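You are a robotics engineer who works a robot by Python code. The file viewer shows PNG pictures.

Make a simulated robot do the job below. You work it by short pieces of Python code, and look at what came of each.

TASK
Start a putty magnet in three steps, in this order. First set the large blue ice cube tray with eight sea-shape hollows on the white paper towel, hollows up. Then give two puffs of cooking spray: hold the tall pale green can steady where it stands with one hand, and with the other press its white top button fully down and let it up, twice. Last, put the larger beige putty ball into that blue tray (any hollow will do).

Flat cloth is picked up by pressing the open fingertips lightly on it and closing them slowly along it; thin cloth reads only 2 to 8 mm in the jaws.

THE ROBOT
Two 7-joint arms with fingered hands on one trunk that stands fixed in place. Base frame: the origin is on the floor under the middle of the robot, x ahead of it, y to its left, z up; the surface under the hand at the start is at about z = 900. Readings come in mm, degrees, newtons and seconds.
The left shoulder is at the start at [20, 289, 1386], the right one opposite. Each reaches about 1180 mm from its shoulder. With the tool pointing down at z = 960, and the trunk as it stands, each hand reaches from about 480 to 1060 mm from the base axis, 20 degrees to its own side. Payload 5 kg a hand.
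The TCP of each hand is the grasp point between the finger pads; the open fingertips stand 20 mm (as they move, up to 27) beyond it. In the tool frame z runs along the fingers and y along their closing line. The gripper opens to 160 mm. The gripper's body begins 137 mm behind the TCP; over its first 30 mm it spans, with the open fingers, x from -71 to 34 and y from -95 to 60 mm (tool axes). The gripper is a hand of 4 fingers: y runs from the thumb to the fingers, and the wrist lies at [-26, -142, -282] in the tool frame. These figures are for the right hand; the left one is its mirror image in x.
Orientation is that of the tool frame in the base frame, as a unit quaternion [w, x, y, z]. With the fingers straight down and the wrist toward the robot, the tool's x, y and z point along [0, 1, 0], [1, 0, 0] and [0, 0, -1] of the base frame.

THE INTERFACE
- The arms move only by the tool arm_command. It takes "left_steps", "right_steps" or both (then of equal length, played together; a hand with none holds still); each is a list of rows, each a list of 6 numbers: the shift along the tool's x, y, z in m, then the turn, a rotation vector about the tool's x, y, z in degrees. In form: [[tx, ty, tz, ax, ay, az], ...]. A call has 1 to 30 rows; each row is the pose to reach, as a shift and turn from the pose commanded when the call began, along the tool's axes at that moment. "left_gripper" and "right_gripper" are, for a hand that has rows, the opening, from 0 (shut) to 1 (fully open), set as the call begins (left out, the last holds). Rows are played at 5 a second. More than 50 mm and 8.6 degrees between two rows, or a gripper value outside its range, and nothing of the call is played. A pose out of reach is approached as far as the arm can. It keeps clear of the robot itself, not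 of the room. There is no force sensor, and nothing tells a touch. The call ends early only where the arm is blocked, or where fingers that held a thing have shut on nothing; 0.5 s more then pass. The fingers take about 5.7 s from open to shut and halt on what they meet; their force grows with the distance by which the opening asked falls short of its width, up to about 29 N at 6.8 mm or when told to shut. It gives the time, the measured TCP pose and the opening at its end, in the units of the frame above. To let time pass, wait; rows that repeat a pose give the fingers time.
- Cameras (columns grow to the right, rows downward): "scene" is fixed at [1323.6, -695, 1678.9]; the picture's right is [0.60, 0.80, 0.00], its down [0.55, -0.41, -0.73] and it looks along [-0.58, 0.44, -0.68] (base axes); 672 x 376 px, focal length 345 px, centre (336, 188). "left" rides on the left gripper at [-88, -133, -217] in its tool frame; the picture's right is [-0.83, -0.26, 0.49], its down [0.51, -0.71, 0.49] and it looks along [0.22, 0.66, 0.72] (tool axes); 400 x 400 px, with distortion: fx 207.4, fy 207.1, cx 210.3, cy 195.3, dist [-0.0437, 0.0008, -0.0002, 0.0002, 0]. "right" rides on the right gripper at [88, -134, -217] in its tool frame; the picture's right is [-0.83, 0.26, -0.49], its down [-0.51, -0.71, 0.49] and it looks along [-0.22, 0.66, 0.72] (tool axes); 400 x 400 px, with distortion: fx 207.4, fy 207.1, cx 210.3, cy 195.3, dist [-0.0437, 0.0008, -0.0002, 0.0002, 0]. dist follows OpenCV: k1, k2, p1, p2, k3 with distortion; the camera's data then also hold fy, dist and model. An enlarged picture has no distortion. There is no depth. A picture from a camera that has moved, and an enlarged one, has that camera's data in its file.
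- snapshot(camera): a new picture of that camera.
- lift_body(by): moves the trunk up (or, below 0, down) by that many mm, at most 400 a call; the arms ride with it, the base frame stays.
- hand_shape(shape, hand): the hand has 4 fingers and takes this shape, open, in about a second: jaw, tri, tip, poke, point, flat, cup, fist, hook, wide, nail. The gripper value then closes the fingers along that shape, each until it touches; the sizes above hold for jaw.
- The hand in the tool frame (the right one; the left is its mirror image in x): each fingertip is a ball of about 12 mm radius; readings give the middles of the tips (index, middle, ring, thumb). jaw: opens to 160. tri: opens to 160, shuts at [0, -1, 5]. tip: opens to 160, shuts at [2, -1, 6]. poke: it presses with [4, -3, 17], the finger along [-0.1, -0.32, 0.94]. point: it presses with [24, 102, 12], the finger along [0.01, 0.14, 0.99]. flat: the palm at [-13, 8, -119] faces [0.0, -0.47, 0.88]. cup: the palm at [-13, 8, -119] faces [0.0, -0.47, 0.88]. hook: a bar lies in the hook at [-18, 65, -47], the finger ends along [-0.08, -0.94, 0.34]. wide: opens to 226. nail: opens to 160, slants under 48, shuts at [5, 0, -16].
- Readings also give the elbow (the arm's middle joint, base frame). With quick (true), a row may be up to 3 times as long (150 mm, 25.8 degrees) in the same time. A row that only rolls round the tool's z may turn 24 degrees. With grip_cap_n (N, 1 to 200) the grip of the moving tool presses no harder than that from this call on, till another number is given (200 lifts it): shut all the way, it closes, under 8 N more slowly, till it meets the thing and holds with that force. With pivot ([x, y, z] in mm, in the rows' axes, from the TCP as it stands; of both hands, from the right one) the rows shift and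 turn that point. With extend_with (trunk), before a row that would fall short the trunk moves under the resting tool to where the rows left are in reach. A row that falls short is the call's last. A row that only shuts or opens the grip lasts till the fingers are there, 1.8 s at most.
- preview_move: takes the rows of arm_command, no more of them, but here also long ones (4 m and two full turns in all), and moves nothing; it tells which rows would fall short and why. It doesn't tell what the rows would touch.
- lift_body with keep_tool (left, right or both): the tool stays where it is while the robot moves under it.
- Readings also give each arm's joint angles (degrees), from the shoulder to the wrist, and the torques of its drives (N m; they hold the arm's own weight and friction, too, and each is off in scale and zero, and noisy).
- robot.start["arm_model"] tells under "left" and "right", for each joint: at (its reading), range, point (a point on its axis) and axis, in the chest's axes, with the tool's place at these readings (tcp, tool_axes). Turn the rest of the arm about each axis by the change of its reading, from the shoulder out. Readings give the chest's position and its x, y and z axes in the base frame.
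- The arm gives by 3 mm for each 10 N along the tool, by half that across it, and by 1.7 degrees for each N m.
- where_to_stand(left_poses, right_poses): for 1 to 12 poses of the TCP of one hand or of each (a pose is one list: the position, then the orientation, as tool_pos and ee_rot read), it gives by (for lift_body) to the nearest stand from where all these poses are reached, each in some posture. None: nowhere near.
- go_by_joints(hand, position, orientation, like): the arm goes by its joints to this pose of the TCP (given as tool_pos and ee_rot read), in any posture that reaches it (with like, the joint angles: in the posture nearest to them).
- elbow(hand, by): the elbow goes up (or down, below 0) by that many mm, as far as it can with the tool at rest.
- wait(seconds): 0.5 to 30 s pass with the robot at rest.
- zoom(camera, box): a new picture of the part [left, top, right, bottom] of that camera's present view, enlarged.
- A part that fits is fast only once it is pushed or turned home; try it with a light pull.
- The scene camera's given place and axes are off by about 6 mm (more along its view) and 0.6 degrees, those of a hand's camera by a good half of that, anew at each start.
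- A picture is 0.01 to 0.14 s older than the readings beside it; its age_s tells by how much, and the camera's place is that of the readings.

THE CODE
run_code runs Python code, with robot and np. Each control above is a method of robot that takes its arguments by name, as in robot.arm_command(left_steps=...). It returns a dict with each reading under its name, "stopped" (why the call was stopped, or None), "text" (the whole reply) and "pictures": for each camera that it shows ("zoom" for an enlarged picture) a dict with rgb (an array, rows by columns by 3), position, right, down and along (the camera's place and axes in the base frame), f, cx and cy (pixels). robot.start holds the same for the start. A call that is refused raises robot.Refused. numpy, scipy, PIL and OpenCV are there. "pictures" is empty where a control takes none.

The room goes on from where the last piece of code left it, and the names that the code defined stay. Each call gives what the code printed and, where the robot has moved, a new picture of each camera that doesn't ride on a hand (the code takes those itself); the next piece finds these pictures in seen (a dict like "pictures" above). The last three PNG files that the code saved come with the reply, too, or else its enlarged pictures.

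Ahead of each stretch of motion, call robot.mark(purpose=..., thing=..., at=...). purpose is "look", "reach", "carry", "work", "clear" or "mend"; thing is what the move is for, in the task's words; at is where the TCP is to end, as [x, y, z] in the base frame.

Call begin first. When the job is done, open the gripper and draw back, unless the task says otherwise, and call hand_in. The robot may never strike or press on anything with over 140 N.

Request:
begin()

```text
The code runs in /workdir/runs/start0.
time_s: 0.0
left_tool_pos: [642.9, 51.3, 1290.0]
left_ee_rot: [0.0, 0.707, 0.707, 0.0]
left_finger_gap: 159.8
left_shape: jaw
left_fingertips: [[-10.8, 91.1, 4.7], [19.1, 93.0, 5.9], [48.1, 93.6, 0.4], [-0.6, -92.3, 3.5]]
left_joint angles: [150.3, 13.9, 43.7, 110.4, 101.6, 45.9, -97.6]
left_joint torques: [24.54, 6.09, 14.03, -22.07, -1.59, -0.59, 0.38]
left_elbow: [260.7, 374.6, 1754.1]
right_tool_pos: [657.4, -561.9, 1306.5]
right_ee_rot: [-0.001, 0.707, 0.707, -0.001]
right_finger_gap: 159.7
right_shape: jaw
right_fingertips: [[11.0, 90.5, 4.6], [-19.0, 91.5, 5.8], [-47.9, 93.4, -0.3], [0.2, -92.3, 3.0]]
right_joint angles: [143.3, -8.5, -53.8, 100.2, -102.2, 54.9, 97.2]
right_joint torques: [42.62, -9.07, -12.77, -18.48, 3.4, 0.61, -0.6]
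right_elbow: [301.3, -251.5, 1731.0]
trunk travel left (down, up): [-387.0, 303.0]
chest position: [10.2, -2.4, 1384.5]
chest axes: [[1.0, 0.0004, -0.0071], [-0.0004, 1.0, 0.0017], [0.0071, -0.0017, 1.0]]
at 0 s; pictures: scene
```

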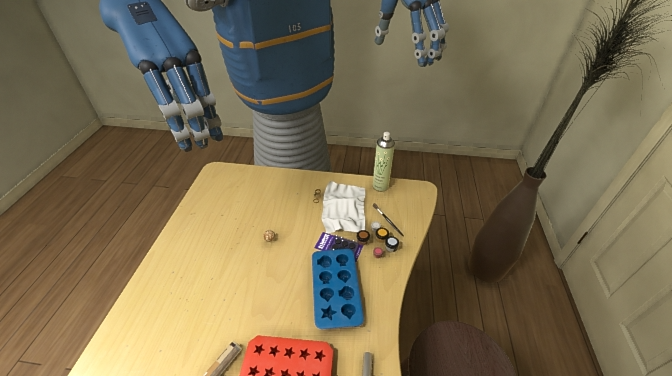

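```python
from PIL import Image
import json
print(robot.start.keys())
print(robot.start["arm_model"])
def save(p,name,scale=1):
    im=Image.fromarray(np.asarray(p['rgb']).astype(np.uint8))
    if scale!=1: im=im.resize((int(im.width*scale),int(im.height*scale)),Image.LANCZOS)
    im.save(name)
z=robot.zoom(camera='scene',box=[240,120,440,340])
p=z['pictures']['zoom']; print({k:v for k,v in p.items() if k!='rgb'},p['rgb'].shape)
save(p,'z0.png')
L0=robot.snapshot(camera='left')['pictures']['left']; save(L0,'l.png',2)
R0=robot.snapshot(camera='right')['pictures']['right']; save(R0,'r.png',2)
print({k:v for k,v in L0.items() if k!='rgb'})
print({k:v for k,v in R0.items() if k!='rgb'})
print({k:v for k,v in robot.start['pictures']['scene'].items() if k!='rgb'})
```

```text
dict_keys(['stopped', 'text', 'time_s', 'left_tool_pos', 'left_ee_rot', 'left_finger_gap', 'left_shape', 'left_fingertips', 'left_joint angles', 'left_joint torques', 'left_elbow', 'right_tool_pos', 'right_ee_rot', 'right_finger_gap', 'right_shape', 'right_fingertips', 'right_joint angles', 'right_joint torques', 'right_elbow', 'trunk travel left (down, up)', 'chest position', 'chest axes', 'pictures', 'arm_model'])
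{'left': {'at': [150.27, 13.89, 43.7, 110.4, 101.6, 45.94, -97.59], 'range': [[-66.0, 170.0], [-23.0, 147.0], [-147.0, 147.0], [2.0, 144.0], [-164.0, 164.0], [-115.0, 115.0], [-172.0, 172.0]], 'point': [[10.1, 210.5, 0.7], [10.1, 291.4, 0.5], [73.9, 323.8, 114.0], [247.3, 376.1, 371.6], [337.6, 281.7, 331.8], [478.3, 81.5, 194.3], [512.0, 81.4, 150.8]], 'axis': [[0.0, -1.0, 0.0017], [-0.8719, 0.0008, 0.4897], [-0.4754, -0.2415, -0.846], [0.5174, 0.701, -0.4909], [-0.5013, 0.7131, 0.4901], [0.7835, 0.1337, 0.6069], [-0.6125, 0.0014, 0.7905]], 'slides': [False, False, False, False, False, False, False], 'tcp': [624.5, 54.6, -85.7], 'tool_axes': [[-0.0003, 1.0, -0.0021], [0.9999, 0.0004, 0.0135], [0.0135, -0.0021, -0.9999]]}, 'right': {'at': [143.32, -8.45, -53.83, 100.23, -102.18, 54.91, 97.2], 'range': [[-66.0, 170.0], [-23.0, 147.0], [-147.0, 147.0], [2.0, 144.0], [-164.0, 164.0], [-115.0, 115.0], [-172.0, 172.0]], 'point': [[10.1, -205.9, 1.4], [10.1, -286.8, 1.5], [88.6, -266.9, 108.4], [290.7, -248.1, 349.3], [371.3, -355.3, 323.4], [492.9, -583.4, 213.9], [526.6, -583.5, 170.5]], 'axis': [[0.0, -1.0, 0.0017], [0.8062, -0.001, -0.5917], [0.5852, 0.1483, 0.7972], [0.5995, 0.5829, -0.5485], [0.4334, -0.8125, -0.3898], [0.7843, 0.1269, 0.6073], [0.6124, -0.0015, -0.7905]], 'slides': [False, False, False, False, False, False, False], 'tcp': [639.1, -557.5, -66.1], 'tool_axes': [[-0.0004, 1.0, -0.0022], [0.9999, 0.0004, 0.0133], [0.0133, -0.0022, -0.9999]]}}
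{'position': array([1323.6, -695. , 1678.9]), 'right': array([0.5983, 0.8013, 0.    ]), 'down': array([ 0.5482, -0.4094, -0.7293]), 'along': array([-0.5843,  0.4364, -0.6842]), 'f': 589.0, 'cx': 329.2, 'cy': 116.2, 'age_s': 0.028} (376, 672, 3)
{'position': array([ 509.4,  -36. , 1507. ]), 'right': array([-0.2586, -0.8338, -0.4878]), 'down': array([-0.7088,  0.5068, -0.4906]), 'along': array([ 0.6562,  0.2189, -0.722 ]), 'f': 207.4, 'cx': 210.3, 'cy': 195.3, 'fy': 207.1, 'dist': array([-0.0437,  0.0008, -0.0002,  0.0002,  0.    ]), 'model': 'radial', 'age_s': 0.043}
{'position': array([ 524. , -474.9, 1524.1]), 'right': array([ 0.2596, -0.8345,  0.486 ]), 'down': array([-0.7087, -0.5065, -0.4911]), 'along': array([ 0.656 , -0.2169, -0.7229]), 'f': 207.4, 'cx': 210.3, 'cy': 195.3, 'fy': 207.1, 'dist': array([-0.0437,  0.0008, -0.0002,  0.0002,  0.    ]), 'model': 'radial', 'age_s': 0.046}
{'position': array([1323.6, -695. , 1678.9]), 'right': array([0.5983, 0.8013, 0.    ]), 'down': array([ 0.5482, -0.4094, -0.7293]), 'along': array([-0.5843,  0.4364, -0.6842]), 'f': 344.6, 'cx': 336.0, 'cy': 188.0, 'age_s': 0.028}
at 0 s; pictures: z0.png, l.png, r.png
```

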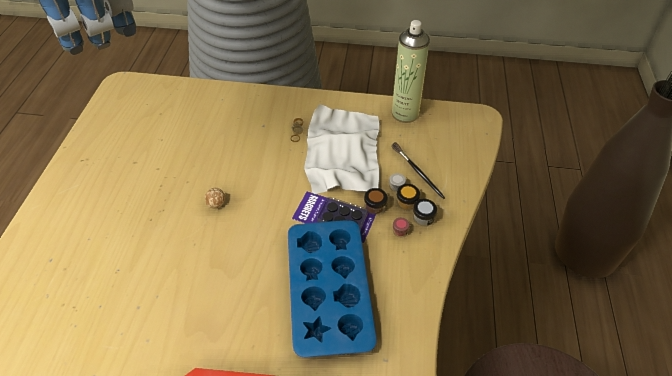

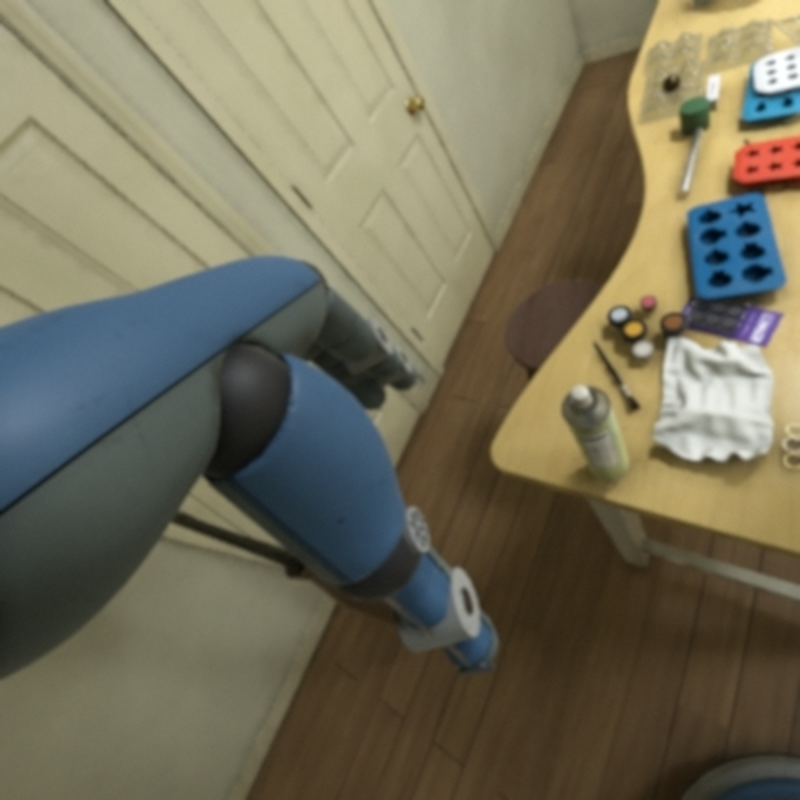

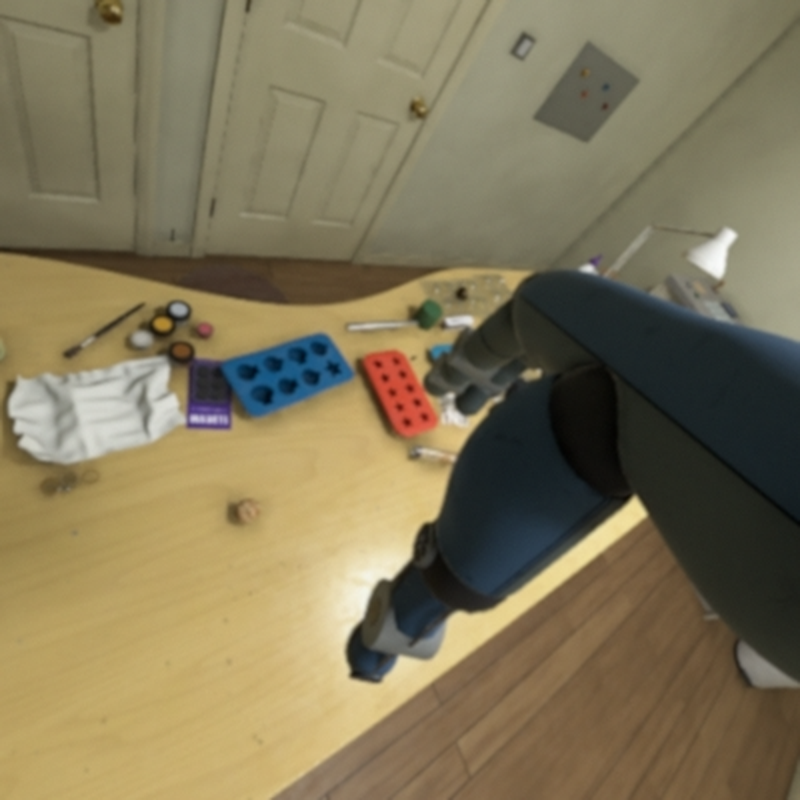

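```python
import cv2
def Z(cam,box,name,scale=1):
    p=robot.zoom(camera=cam,box=box)['pictures']['zoom']; save(p,name,scale); print(name,p['rgb'].shape,p['f'],p['cx'],p['cy']); return p
zt=Z('scene',[285,230,395,335],'a.png',2)
zc=Z('scene',[345,125,425,195],'b.png',2)
zw=Z('scene',[300,175,410,265],'c.png',2)
```

```text
a.png (376, 672, 3) 1234.1 321.7 -150.4
b.png (376, 672, 3) 1851.2 72.8 338.4
c.png (376, 672, 3) 1439.8 256.6 54.3
at 0 s; pictures: a.png, b.png, c.png
```

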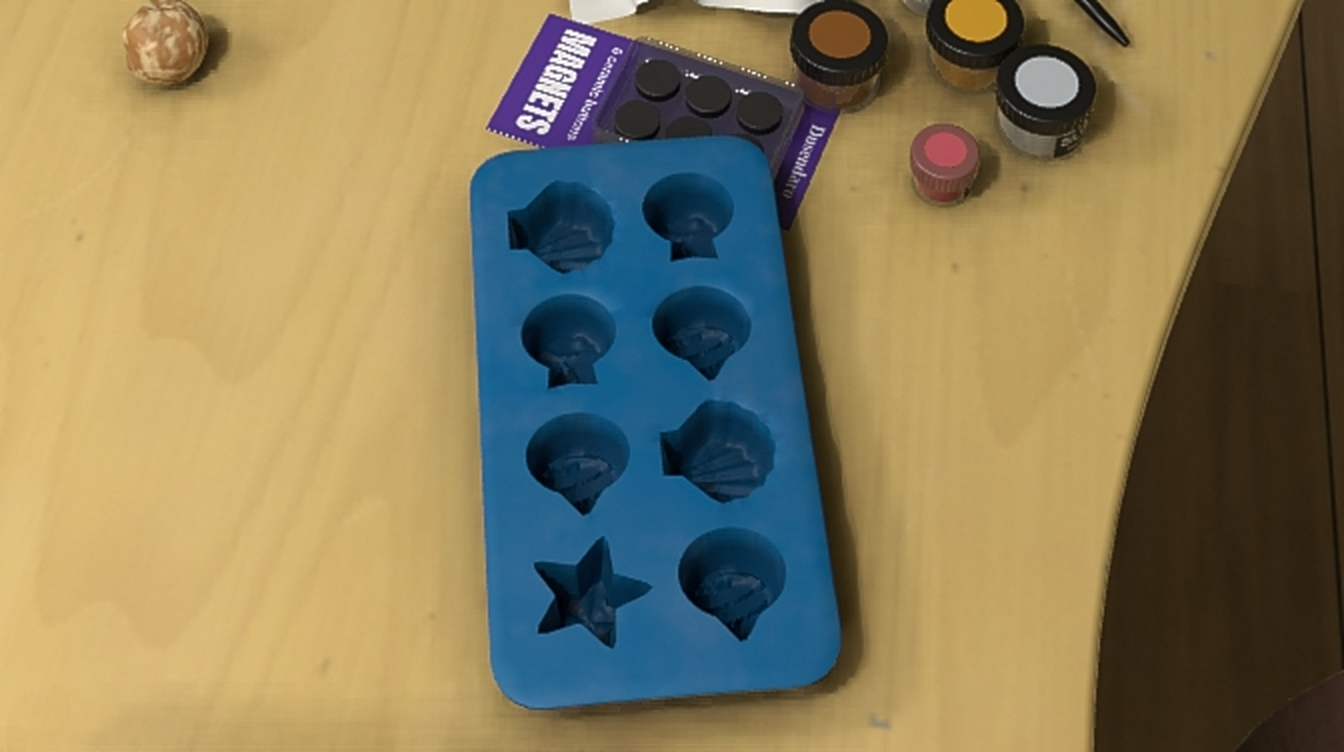

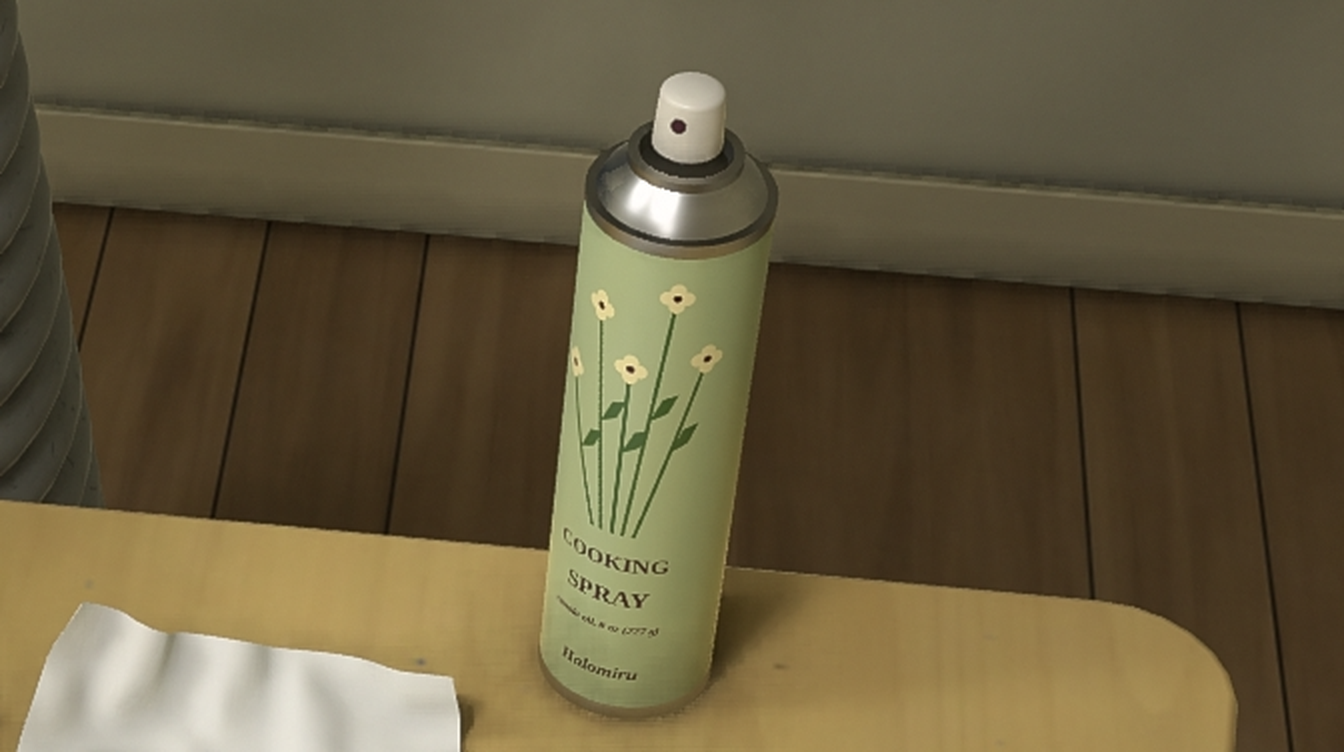

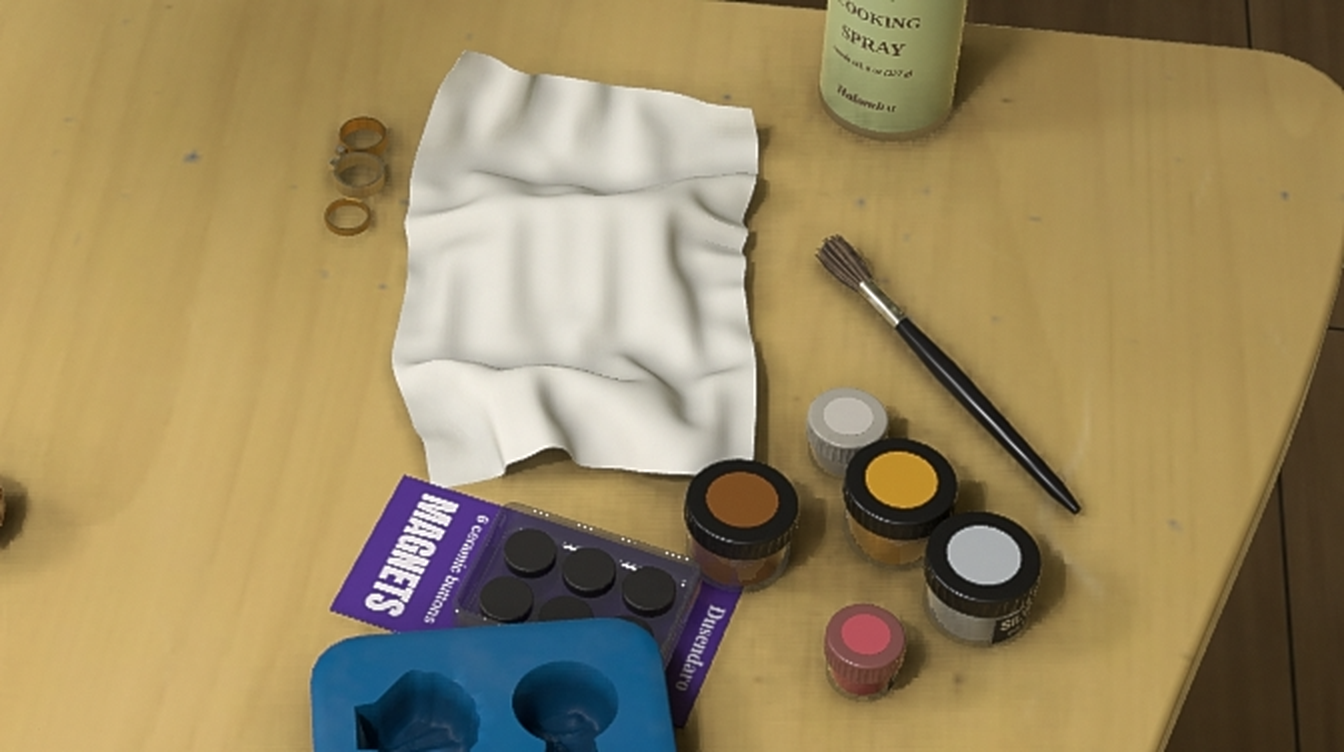

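```python
zl1=Z('left',[320,80,400,180],'a.png',2)
zl2=Z('left',[270,150,400,260],'b.png',2)
zr1=Z('right',[80,140,200,240],'c.png',2)
```

```text
a.png (400, 400, 3) 779.1 -385.3 458.1
b.png (400, 400, 3) 599.3 -173.2 170.2
c.png (400, 400, 3) 675.3 433.5 217.5
at 0 s; pictures: a.png, b.png, c.png
```

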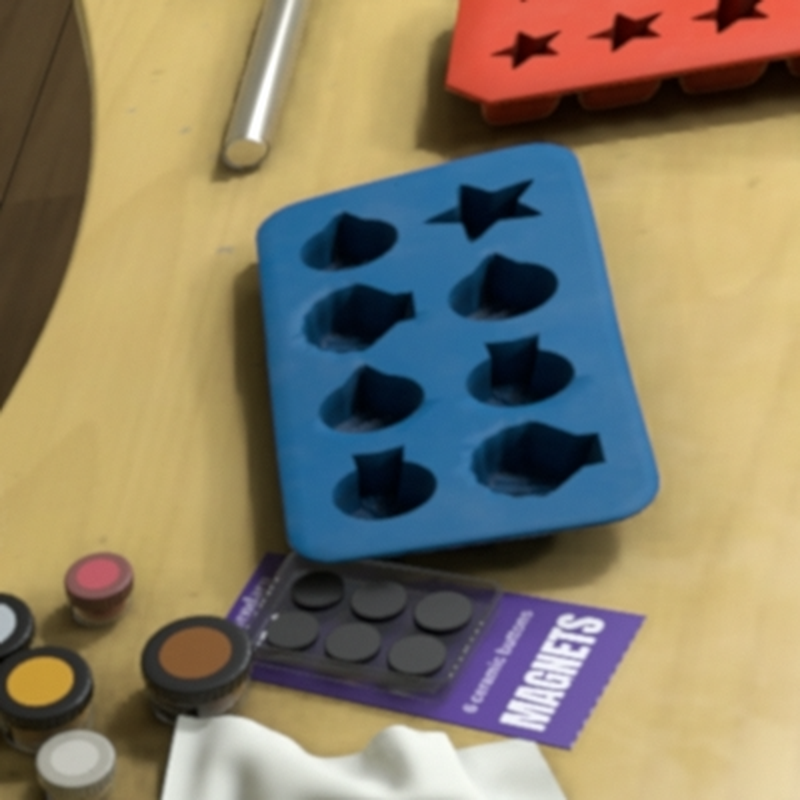

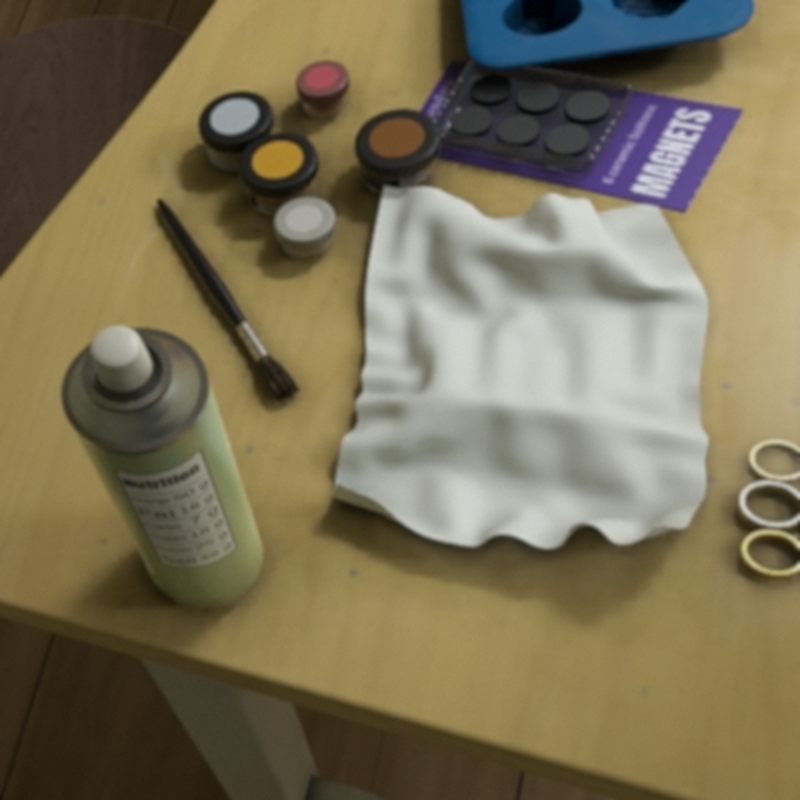

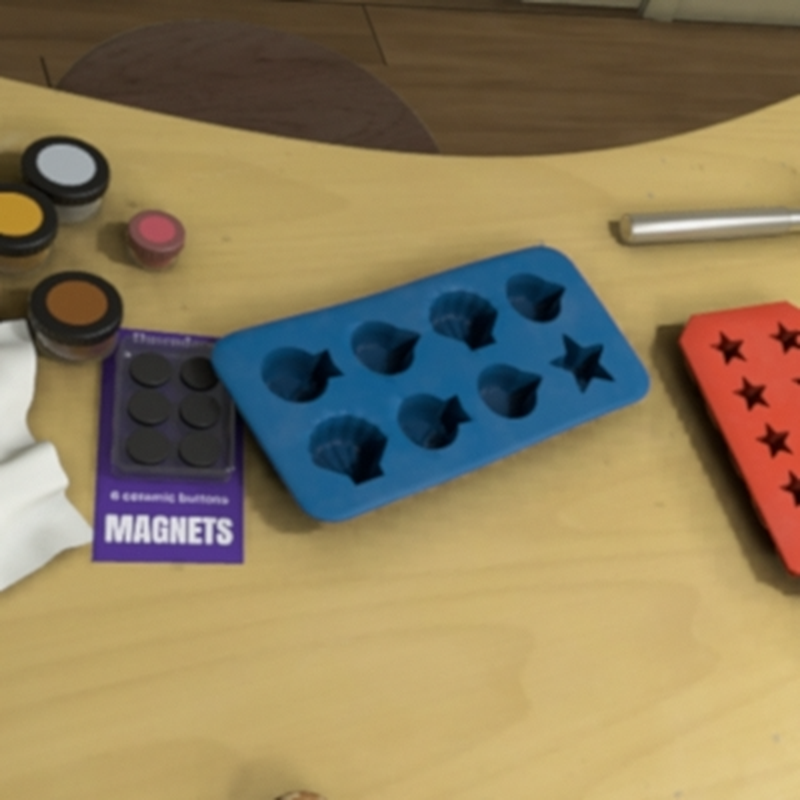

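```python
np.set_printoptions(precision=1,suppress=True)
def ray(p,u,v,s=1):
    u=(u+0.5)/s-0.5; v=(v+0.5)/s-0.5
    x=(u-p['cx'])/p['f']; y=(v-p['cy'])/p.get('fy',p['f'])
    if 'dist' in p and p['dist'] is not None:
        K=np.array([[p['f'],0,p['cx']],[0,p['fy'],p['cy']],[0,0,1]])
        x,y=cv2.undistortPoints(np.array([[[u,v]]],float),K,np.array(p['dist']))[0,0]
    d=np.array(p['along'])+x*np.array(p['right'])+y*np.array(p['down'])
    return np.array(p['position'],float),d/np.linalg.norm(d)
def onz(p,u,v,z,s=1):
    o,d=ray(p,u,v,s); return o+d*(z-o[2])/d[2]
def tri(*rs):
    A=np.zeros((3,3));b=np.zeros(3)
    for o,d in rs:
        M=np.eye(3)-np.outer(d,d);A+=M;b+=M@o
    x=np.linalg.solve(A,b)
    return x,[round(float(np.linalg.norm(np.cross(x-o,d))),1) for o,d in rs]
def proj(p,X,s=1):
    X=np.asarray(X,float)-p['position']
    x=X@p['right']/(X@p['along']);y=X@p['down']/(X@p['along'])
    if 'dist' in p and p['dist'] is not None:
        r2=x*x+y*y;k=1+p['dist'][0]*r2+p['dist'][1]*r2*r2;x=x*k;y=y*k
    return np.array([(x*p['f']+p['cx']+0.5)*s-0.5,(y*p.get('fy',p['f'])+p['cy']+0.5)*s-0.5]).T
for p in (zl1,zr1): print({k:v for k,v in p.items() if k!='rgb'})
print('pink lid',tri(ray(zt,945,150,2),ray(zl1,99,575,2),ray(zr1,154,229,2)))
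print('brown lid',tri(ray(zt,839,34,2),ray(zl1,194,653,2),ray(zr1,77,302,2)))
print('card corner A',tri(ray(zt,486,128,2),ray(zl1,645,617,2),ray(zr1,243,562,2)))
print('card corner B',tri(ray(zt,550,15,2),ray(zl1,571,749,2),ray(zr1,93,560,2)))
print('star tip1',tri(ray(zt,652,588,2),ray(zl1,424,223,2),ray(zr1,563,335,2)))
print('star tip2',tri(ray(zt,604,536,2),ray(zl1,472,241,2),ray(zr1,552,364,2)))
print('star tip3',tri(ray(zt,534,563,2),ray(zl1,542,213,2),ray(zr1,585,390,2)))
print('star tip4',tri(ray(zt,538,634,2),ray(zl1,534,179,2),ray(zr1,613,380,2)))
print('shell hinge a',tri(ray(zt,508,211,2),ray(zl1,605,462,2),ray(zr1,356,485,2)))
print('shell hinge b',tri(ray(zt,510,249,2),ray(zl1,599,433,2),ray(zr1,384,474,2)))
print('button top',tri(ray(zc,692,88,2),ray(zl2,116,346,2)))
print('brush end',tri(ray(zw,1077,511,2),ray(zl2,160,202,2)))
```

```text
{'position': array([ 509.4,  -36. , 1507. ]), 'right': array([-0.3, -0.8, -0.5]), 'down': array([-0.7,  0.5, -0.5]), 'along': array([ 0.7,  0.2, -0.7]), 'f': 779.1, 'cx': -385.3, 'cy': 458.1, 'age_s': 0.043}
{'position': array([ 524. , -474.9, 1524.1]), 'right': array([ 0.3, -0.8,  0.5]), 'down': array([-0.7, -0.5, -0.5]), 'along': array([ 0.7, -0.2, -0.7]), 'f': 675.3, 'cx': 433.5, 'cy': 217.5, 'age_s': 0.046}
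pink lid (array([ 944.4, -271.8,  923.7]), [1.3, 3.6, 4.1])
brown lid (array([ 882.9, -272. ,  930.6]), [1.8, 3.9, 4.4])
card corner A (array([ 820.4, -395.9,  903.4]), [1.6, 3.6, 4.0])
card corner B (array([ 789. , -344.1,  903.2]), [1.9, 3.3, 4.1])
star tip1 (array([1017.8, -464.7,  925.2]), [1.9, 3.9, 4.9])
star tip2 (array([ 994.8, -467.3,  926.6]), [2.3, 3.9, 5.2])
star tip3 (array([ 989.1, -490.4,  927.1]), [1.7, 3.2, 3.9])
star tip4 (array([1008. , -502.1,  924.8]), [1.1, 3.4, 3.8])
shell hinge a (array([ 871. , -419.6,  926.4]), [1.7, 3.6, 4.2])
shell hinge b (array([ 884.1, -427.8,  925.4]), [1.5, 3.3, 3.9])
button top (array([ 745.9,  -79.8, 1116. ]), [1.1, 1.1])
brush end (array([ 941. , -168.5,  908.4]), [1.1, 1.1])
at 0 s; pictures: none, as the robot has not moved
```

```python
print('tray edges')
for n,(u,v) in dict(left_top=(471,190),left_bot=(491,670),bot_l=(540,709),bot_r=(800,688),right_bot=(840,630),right_top=(768,165),top_r=(730,137),top_l=(510,152)).items():
    print(n,onz(zt,u,v,926,2))
print('hollows')
for (u,v) in [(568,226),(688,208),(568,332),(701,325),(577,455),(724,451),(592,592),(732,573)]: print(onz(zt,u,v,926,2))
print('towel')
for (u,v) in [(467,52),(753,108),(757,175),(745,260),(755,370),(752,460),(690,473),(560,448),(432,484),(392,360),(407,215)]: print((u,v),onz(zw,u,v,908,2))
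print('towel corners',tri(ray(zw,467,52,2),ray(zl2,690,527,2)),tri(ray(zw,753,108,2),ray(zl2,335,485,2)),tri(ray(zw,432,484,2),ray(zl2,657,205,2)))
print('rings',[onz(zw,u,v,905,2) for u,v in [(362,135),(358,172),(347,215)]])
print('jars',[onz(zw,u,v,930,2) for u,v in [(742,498),(847,414),(901,479),(984,554)]])
print('brush tip',onz(zw,830,245,905,2))
print('ball',onz(zt,165,42,917,2))
S0=robot.start['pictures']['scene']
print('table',[onz(S0,u,v,902) for u,v in [(208,163),(434,183),(437,200),(405,290),(399,340),(70,375)]])
zb=Z('scene',[240,210,300,260],'a.png',2)
zr2=Z('right',[90,225,155,290],'b.png',2)
zr3=Z('right',[0,150,110,260],'c.png',2)
```

```text
tray edges
left_top [ 853.8 -423.5  926. ]
left_bot [1008.9 -519.9  926. ]
bot_l [1028.3 -514.7  926. ]
bot_r [1071.4 -445.8  926. ]
right_bot [1064.4 -423.6  926. ]
right_top [ 910.5 -328.9  926. ]
top_r [ 892.  -332.3  926. ]
top_l [ 848.3 -402.3  926. ]
hollows
[ 888.  -404.1  926. ]
[ 907.9 -364.4  926. ]
[ 924.  -429.7  926. ]
[ 949.7 -390.7  926. ]
[ 964.5 -454.9  926. ]
[ 992.9 -414.4  926. ]
[1006.9 -479.3  926. ]
[1028.8 -439.2  926. ]
towel
(467, 52) [ 627.4 -198.3  908. ]
(753, 108) [ 720.8 -127.9  908. ]
(757, 175) [ 750.3 -150.8  908. ]
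(745, 260) [ 782.  -183.5  908. ]
(755, 370) [ 825.8 -215.7  908. ]
(752, 460) [ 856.9 -243.4  908. ]
(690, 473) [ 848.6 -264.3  908. ]
(560, 448) [ 812.9 -293.4  908. ]
(432, 484) [ 799.3 -338.5  908. ]
(392, 360) [ 744.4 -316.8  908. ]
(407, 215) [ 687.9 -270.4  908. ]
towel corners (array([ 660. , -226.7,  947.5]), [4.2, 4.2]) (array([ 739.3, -142.9,  930.5]), [1.7, 1.7]) (array([ 799.3, -336.8,  906.5]), [1.4, 1.4])
rings [array([ 639.2, -257.5,  905. ]), array([ 655.2, -270.4,  905. ]), array([ 671.9, -286.9,  905. ])]
jars [array([ 880.8, -269.6,  930. ]), array([ 874.1, -217.2,  930. ]), array([ 906.3, -221.7,  930. ]), array([ 945.9, -221.3,  930. ])]
brush tip [ 793. -151.  905.]
ball [ 717.9 -477.5  917. ]
table [array([ 282.1, -487.7,  902. ]), array([836.8,  78. , 902. ]), array([896.8,  24.3, 902. ]), array([1062.7, -284.4,  902. ]), array([1143.6, -384.3,  902. ]), array([ 785. , -985.8,  902. ])]
a.png (376, 672, 3) 2591.6 832.3 -165.4
b.png (400, 400, 3) 1223.1 727.7 -175.0
c.png (400, 400, 3) 685.5 735.1 165.5
at 0 s; pictures: a.png, b.png, c.png
```

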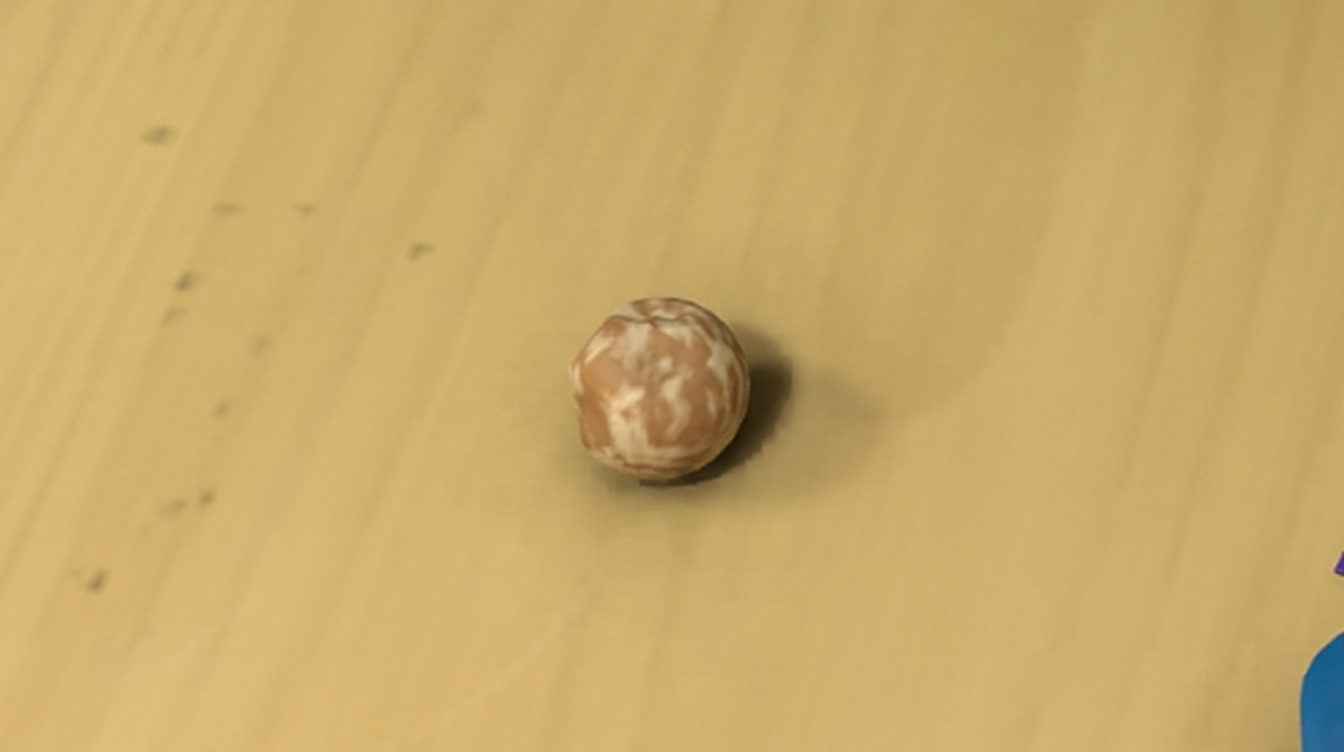

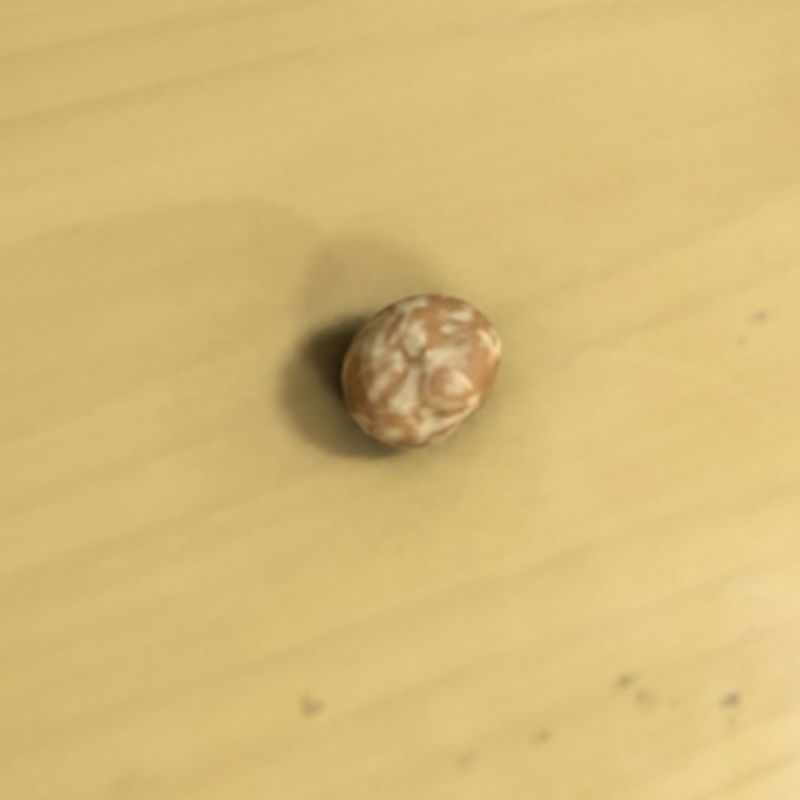

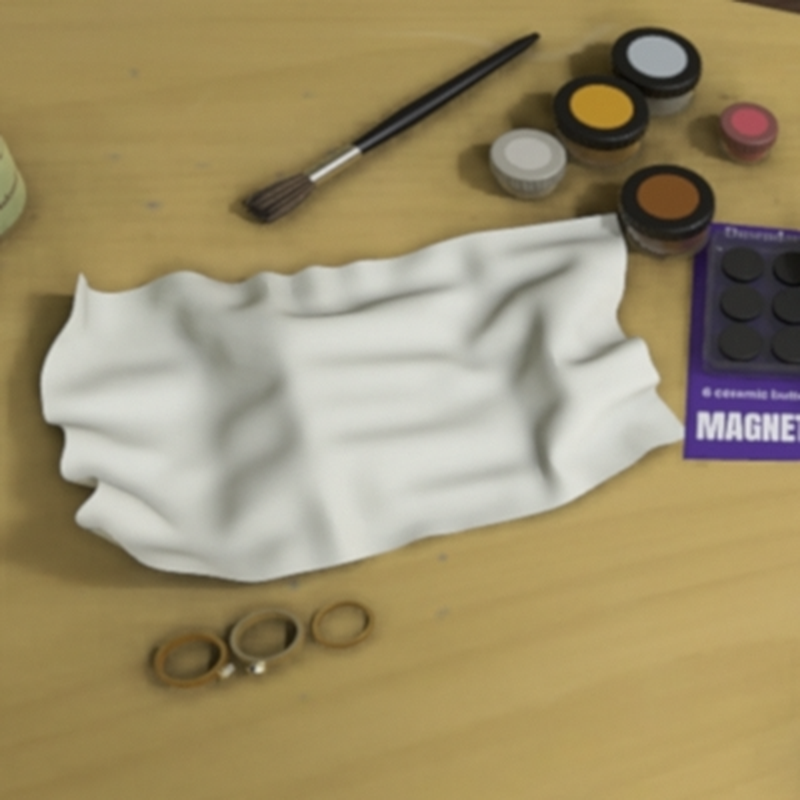

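```python
zl3=Z('left',[310,0,400,90],'a.png',2)
zr4=Z('right',[170,120,280,240],'b.png',2)
zs4=Z('scene',[60,230,420,376],'c.png',2)
print('ball',tri(ray(zb,660,388,2),ray(zr2,421,370,2)))
print('corner1',tri(ray(zw,753,108,2),ray(zl2,335,485,2),ray(zr3,81,273,2)))
print('corner2',tri(ray(zw,467,52,2),ray(zl2,690,527,2),ray(zr3,140,567,2)),tri(ray(zw,467,52,2),ray(zr3,77,519,2)))
print('corner3',tri(ray(zw,432,484,2),ray(zl2,657,205,2),ray(zr3,685,433,2)))
print('corner4',tri(ray(zw,752,462,2),ray(zl2,384,186,2),ray(zr3,617,214,2)))
```

```text
a.png (400, 400, 3) 781.9 -383.3 806.4
b.png (400, 400, 3) 683.9 150.9 251.4
c.png (376, 672, 3) 643.3 515.2 25.1
ball (array([ 716.2, -479.6,  915.7]), [2.6, 2.6])
corner1 (array([ 738.4, -144.5,  927. ]), [2.6, 4.1, 5.0])
corner2 (array([ 657.8, -232.1,  940.2]), [11.4, 1.5, 11.7]) (array([ 657.9, -220. ,  941.8]), [0.0, 0.0])
corner3 (array([ 798.2, -338.2,  904.3]), [1.6, 3.2, 3.6])
corner4 (array([ 868. , -255.9,  921. ]), [3.8, 4.2, 6.7])
at 0 s; pictures: a.png, b.png, c.png
```

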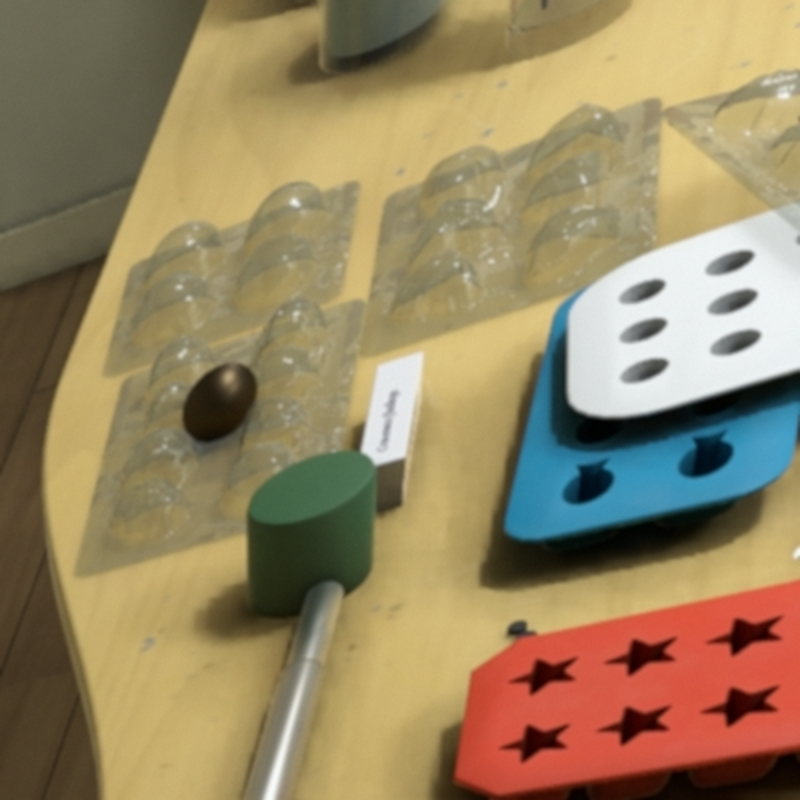

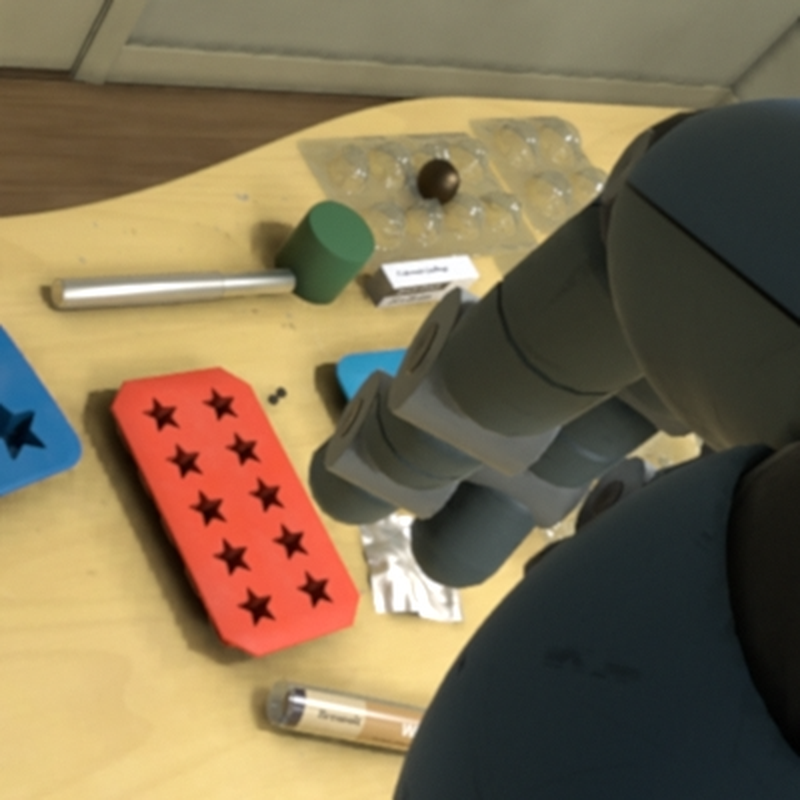

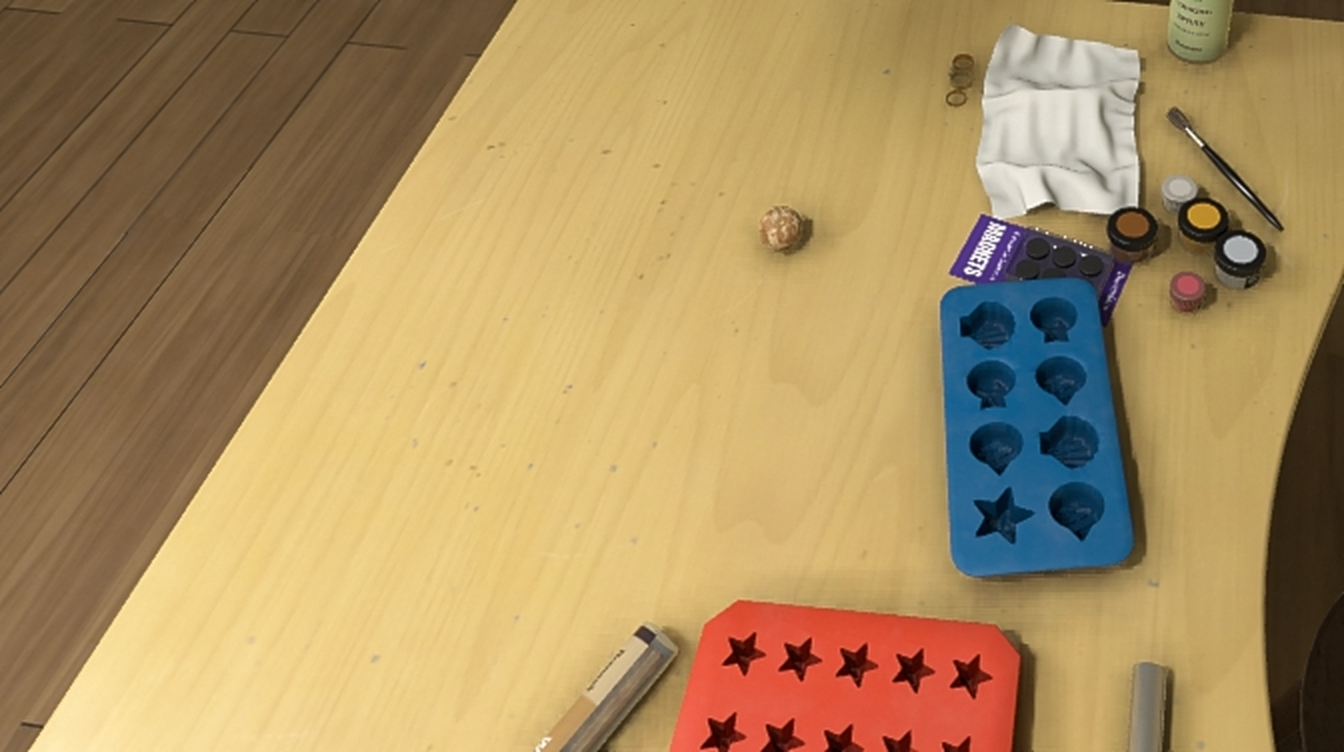

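```python
from scipy.spatial.transform import Rotation as Rot
from PIL import ImageDraw
def Rq(q): return Rot.from_quat([q[1],q[2],q[3],q[0]]).as_matrix()
def qR(R):
    q=Rot.from_matrix(R).as_quat(); return [float(q[3]),float(q[0]),float(q[1]),float(q[2])]
def tips(st,h): return np.array(st[h+'_tool_pos'])+np.array(st[h+'_fingertips'])@Rq(st[h+'_ee_rot']).T
def draw(p,name,pts=(),s=2,rad=None,lines=()):
    im=Image.fromarray(np.asarray(p['rgb']).astype(np.uint8)); im=im.resize((im.width*s,im.height*s),Image.LANCZOS); d=ImageDraw.Draw(im)
    for X in pts:
        u,v=proj(p,X,s); r=3
        if rad: r=rad*p['f']*s/((np.array(X)-p['position'])@p['along'])
        d.ellipse([u-r,v-r,u+r,v+r],outline=(255,0,0))
    for L in lines:
        d.line([tuple(proj(p,X,s)) for X in L],fill=(255,0,0))
    im.save(name)
st0=robot.start
zf1=Z('scene',[150,100,240,160],'a.png',2); draw(zf1,'a.png',tips(st0,'right'),rad=12)
zf2=Z('scene',[365,15,455,75],'b.png',2); draw(zf2,'b.png',tips(st0,'left'),rad=12)
zf3=Z('right',[150,280,230,360],'c.png',2); draw(zf3,'c.png',tips(st0,'right'),rad=12)
```

```text
a.png (376, 672, 3) 2159.7 1219.6 551.5
b.png (376, 672, 3) 2159.7 -127.7 1084.1
c.png (400, 400, 3) 974.3 299.0 -401.9
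at 0 s; pictures: a.png, b.png, c.png
```

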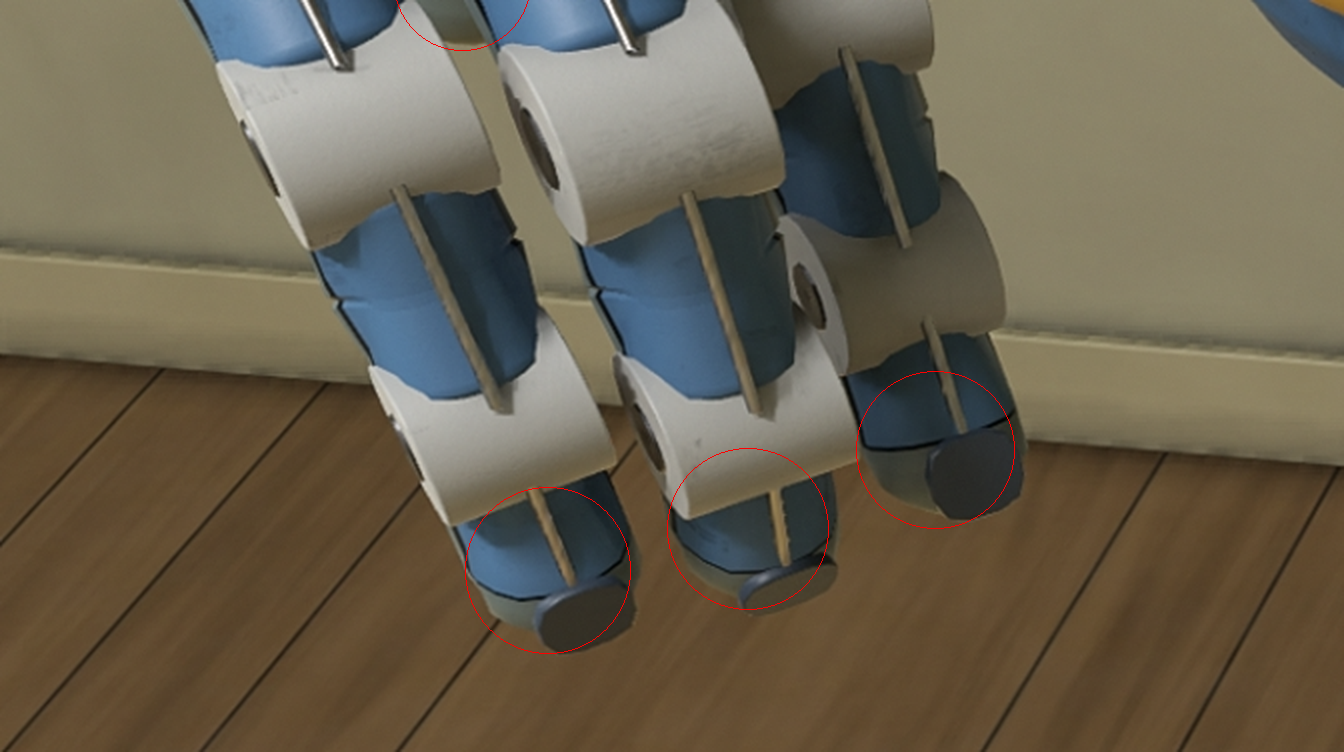

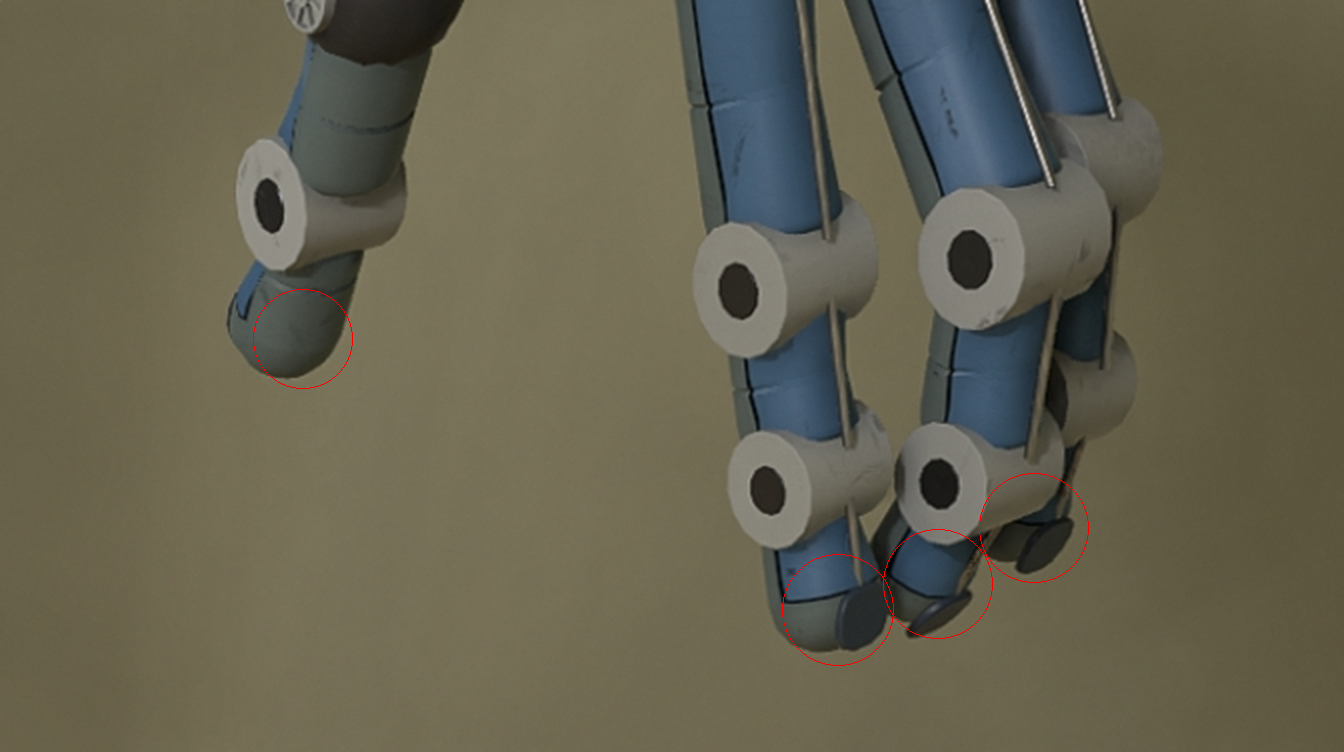

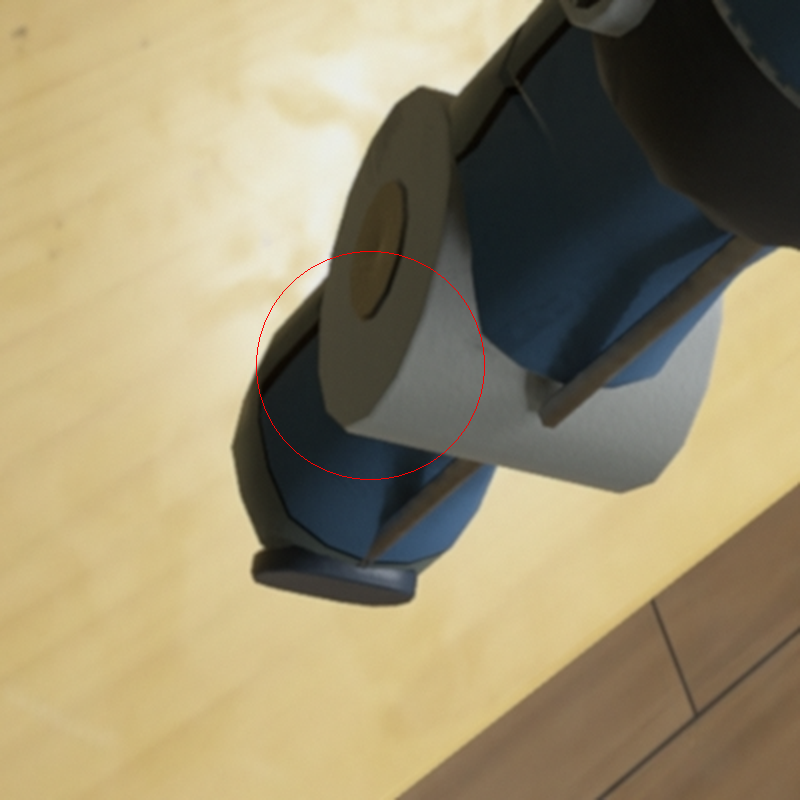

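```python
zf4=Z('right',[195,150,275,230],'a.png',2); draw(zf4,'a.png',tips(st0,'right'),rad=12)
zf5=Z('left',[150,140,230,220],'b.png',2); draw(zf5,'b.png',tips(st0,'left'),rad=12)
zf6=Z('left',[190,280,270,360],'c.png',2); draw(zf6,'c.png',tips(st0,'left'),rad=12)
```

```text
a.png (400, 400, 3) 1029.8 76.4 226.5
b.png (400, 400, 3) 1028.6 301.4 276.5
c.png (400, 400, 3) 974.3 104.2 -401.9
at 0 s; pictures: a.png, b.png, c.png
```

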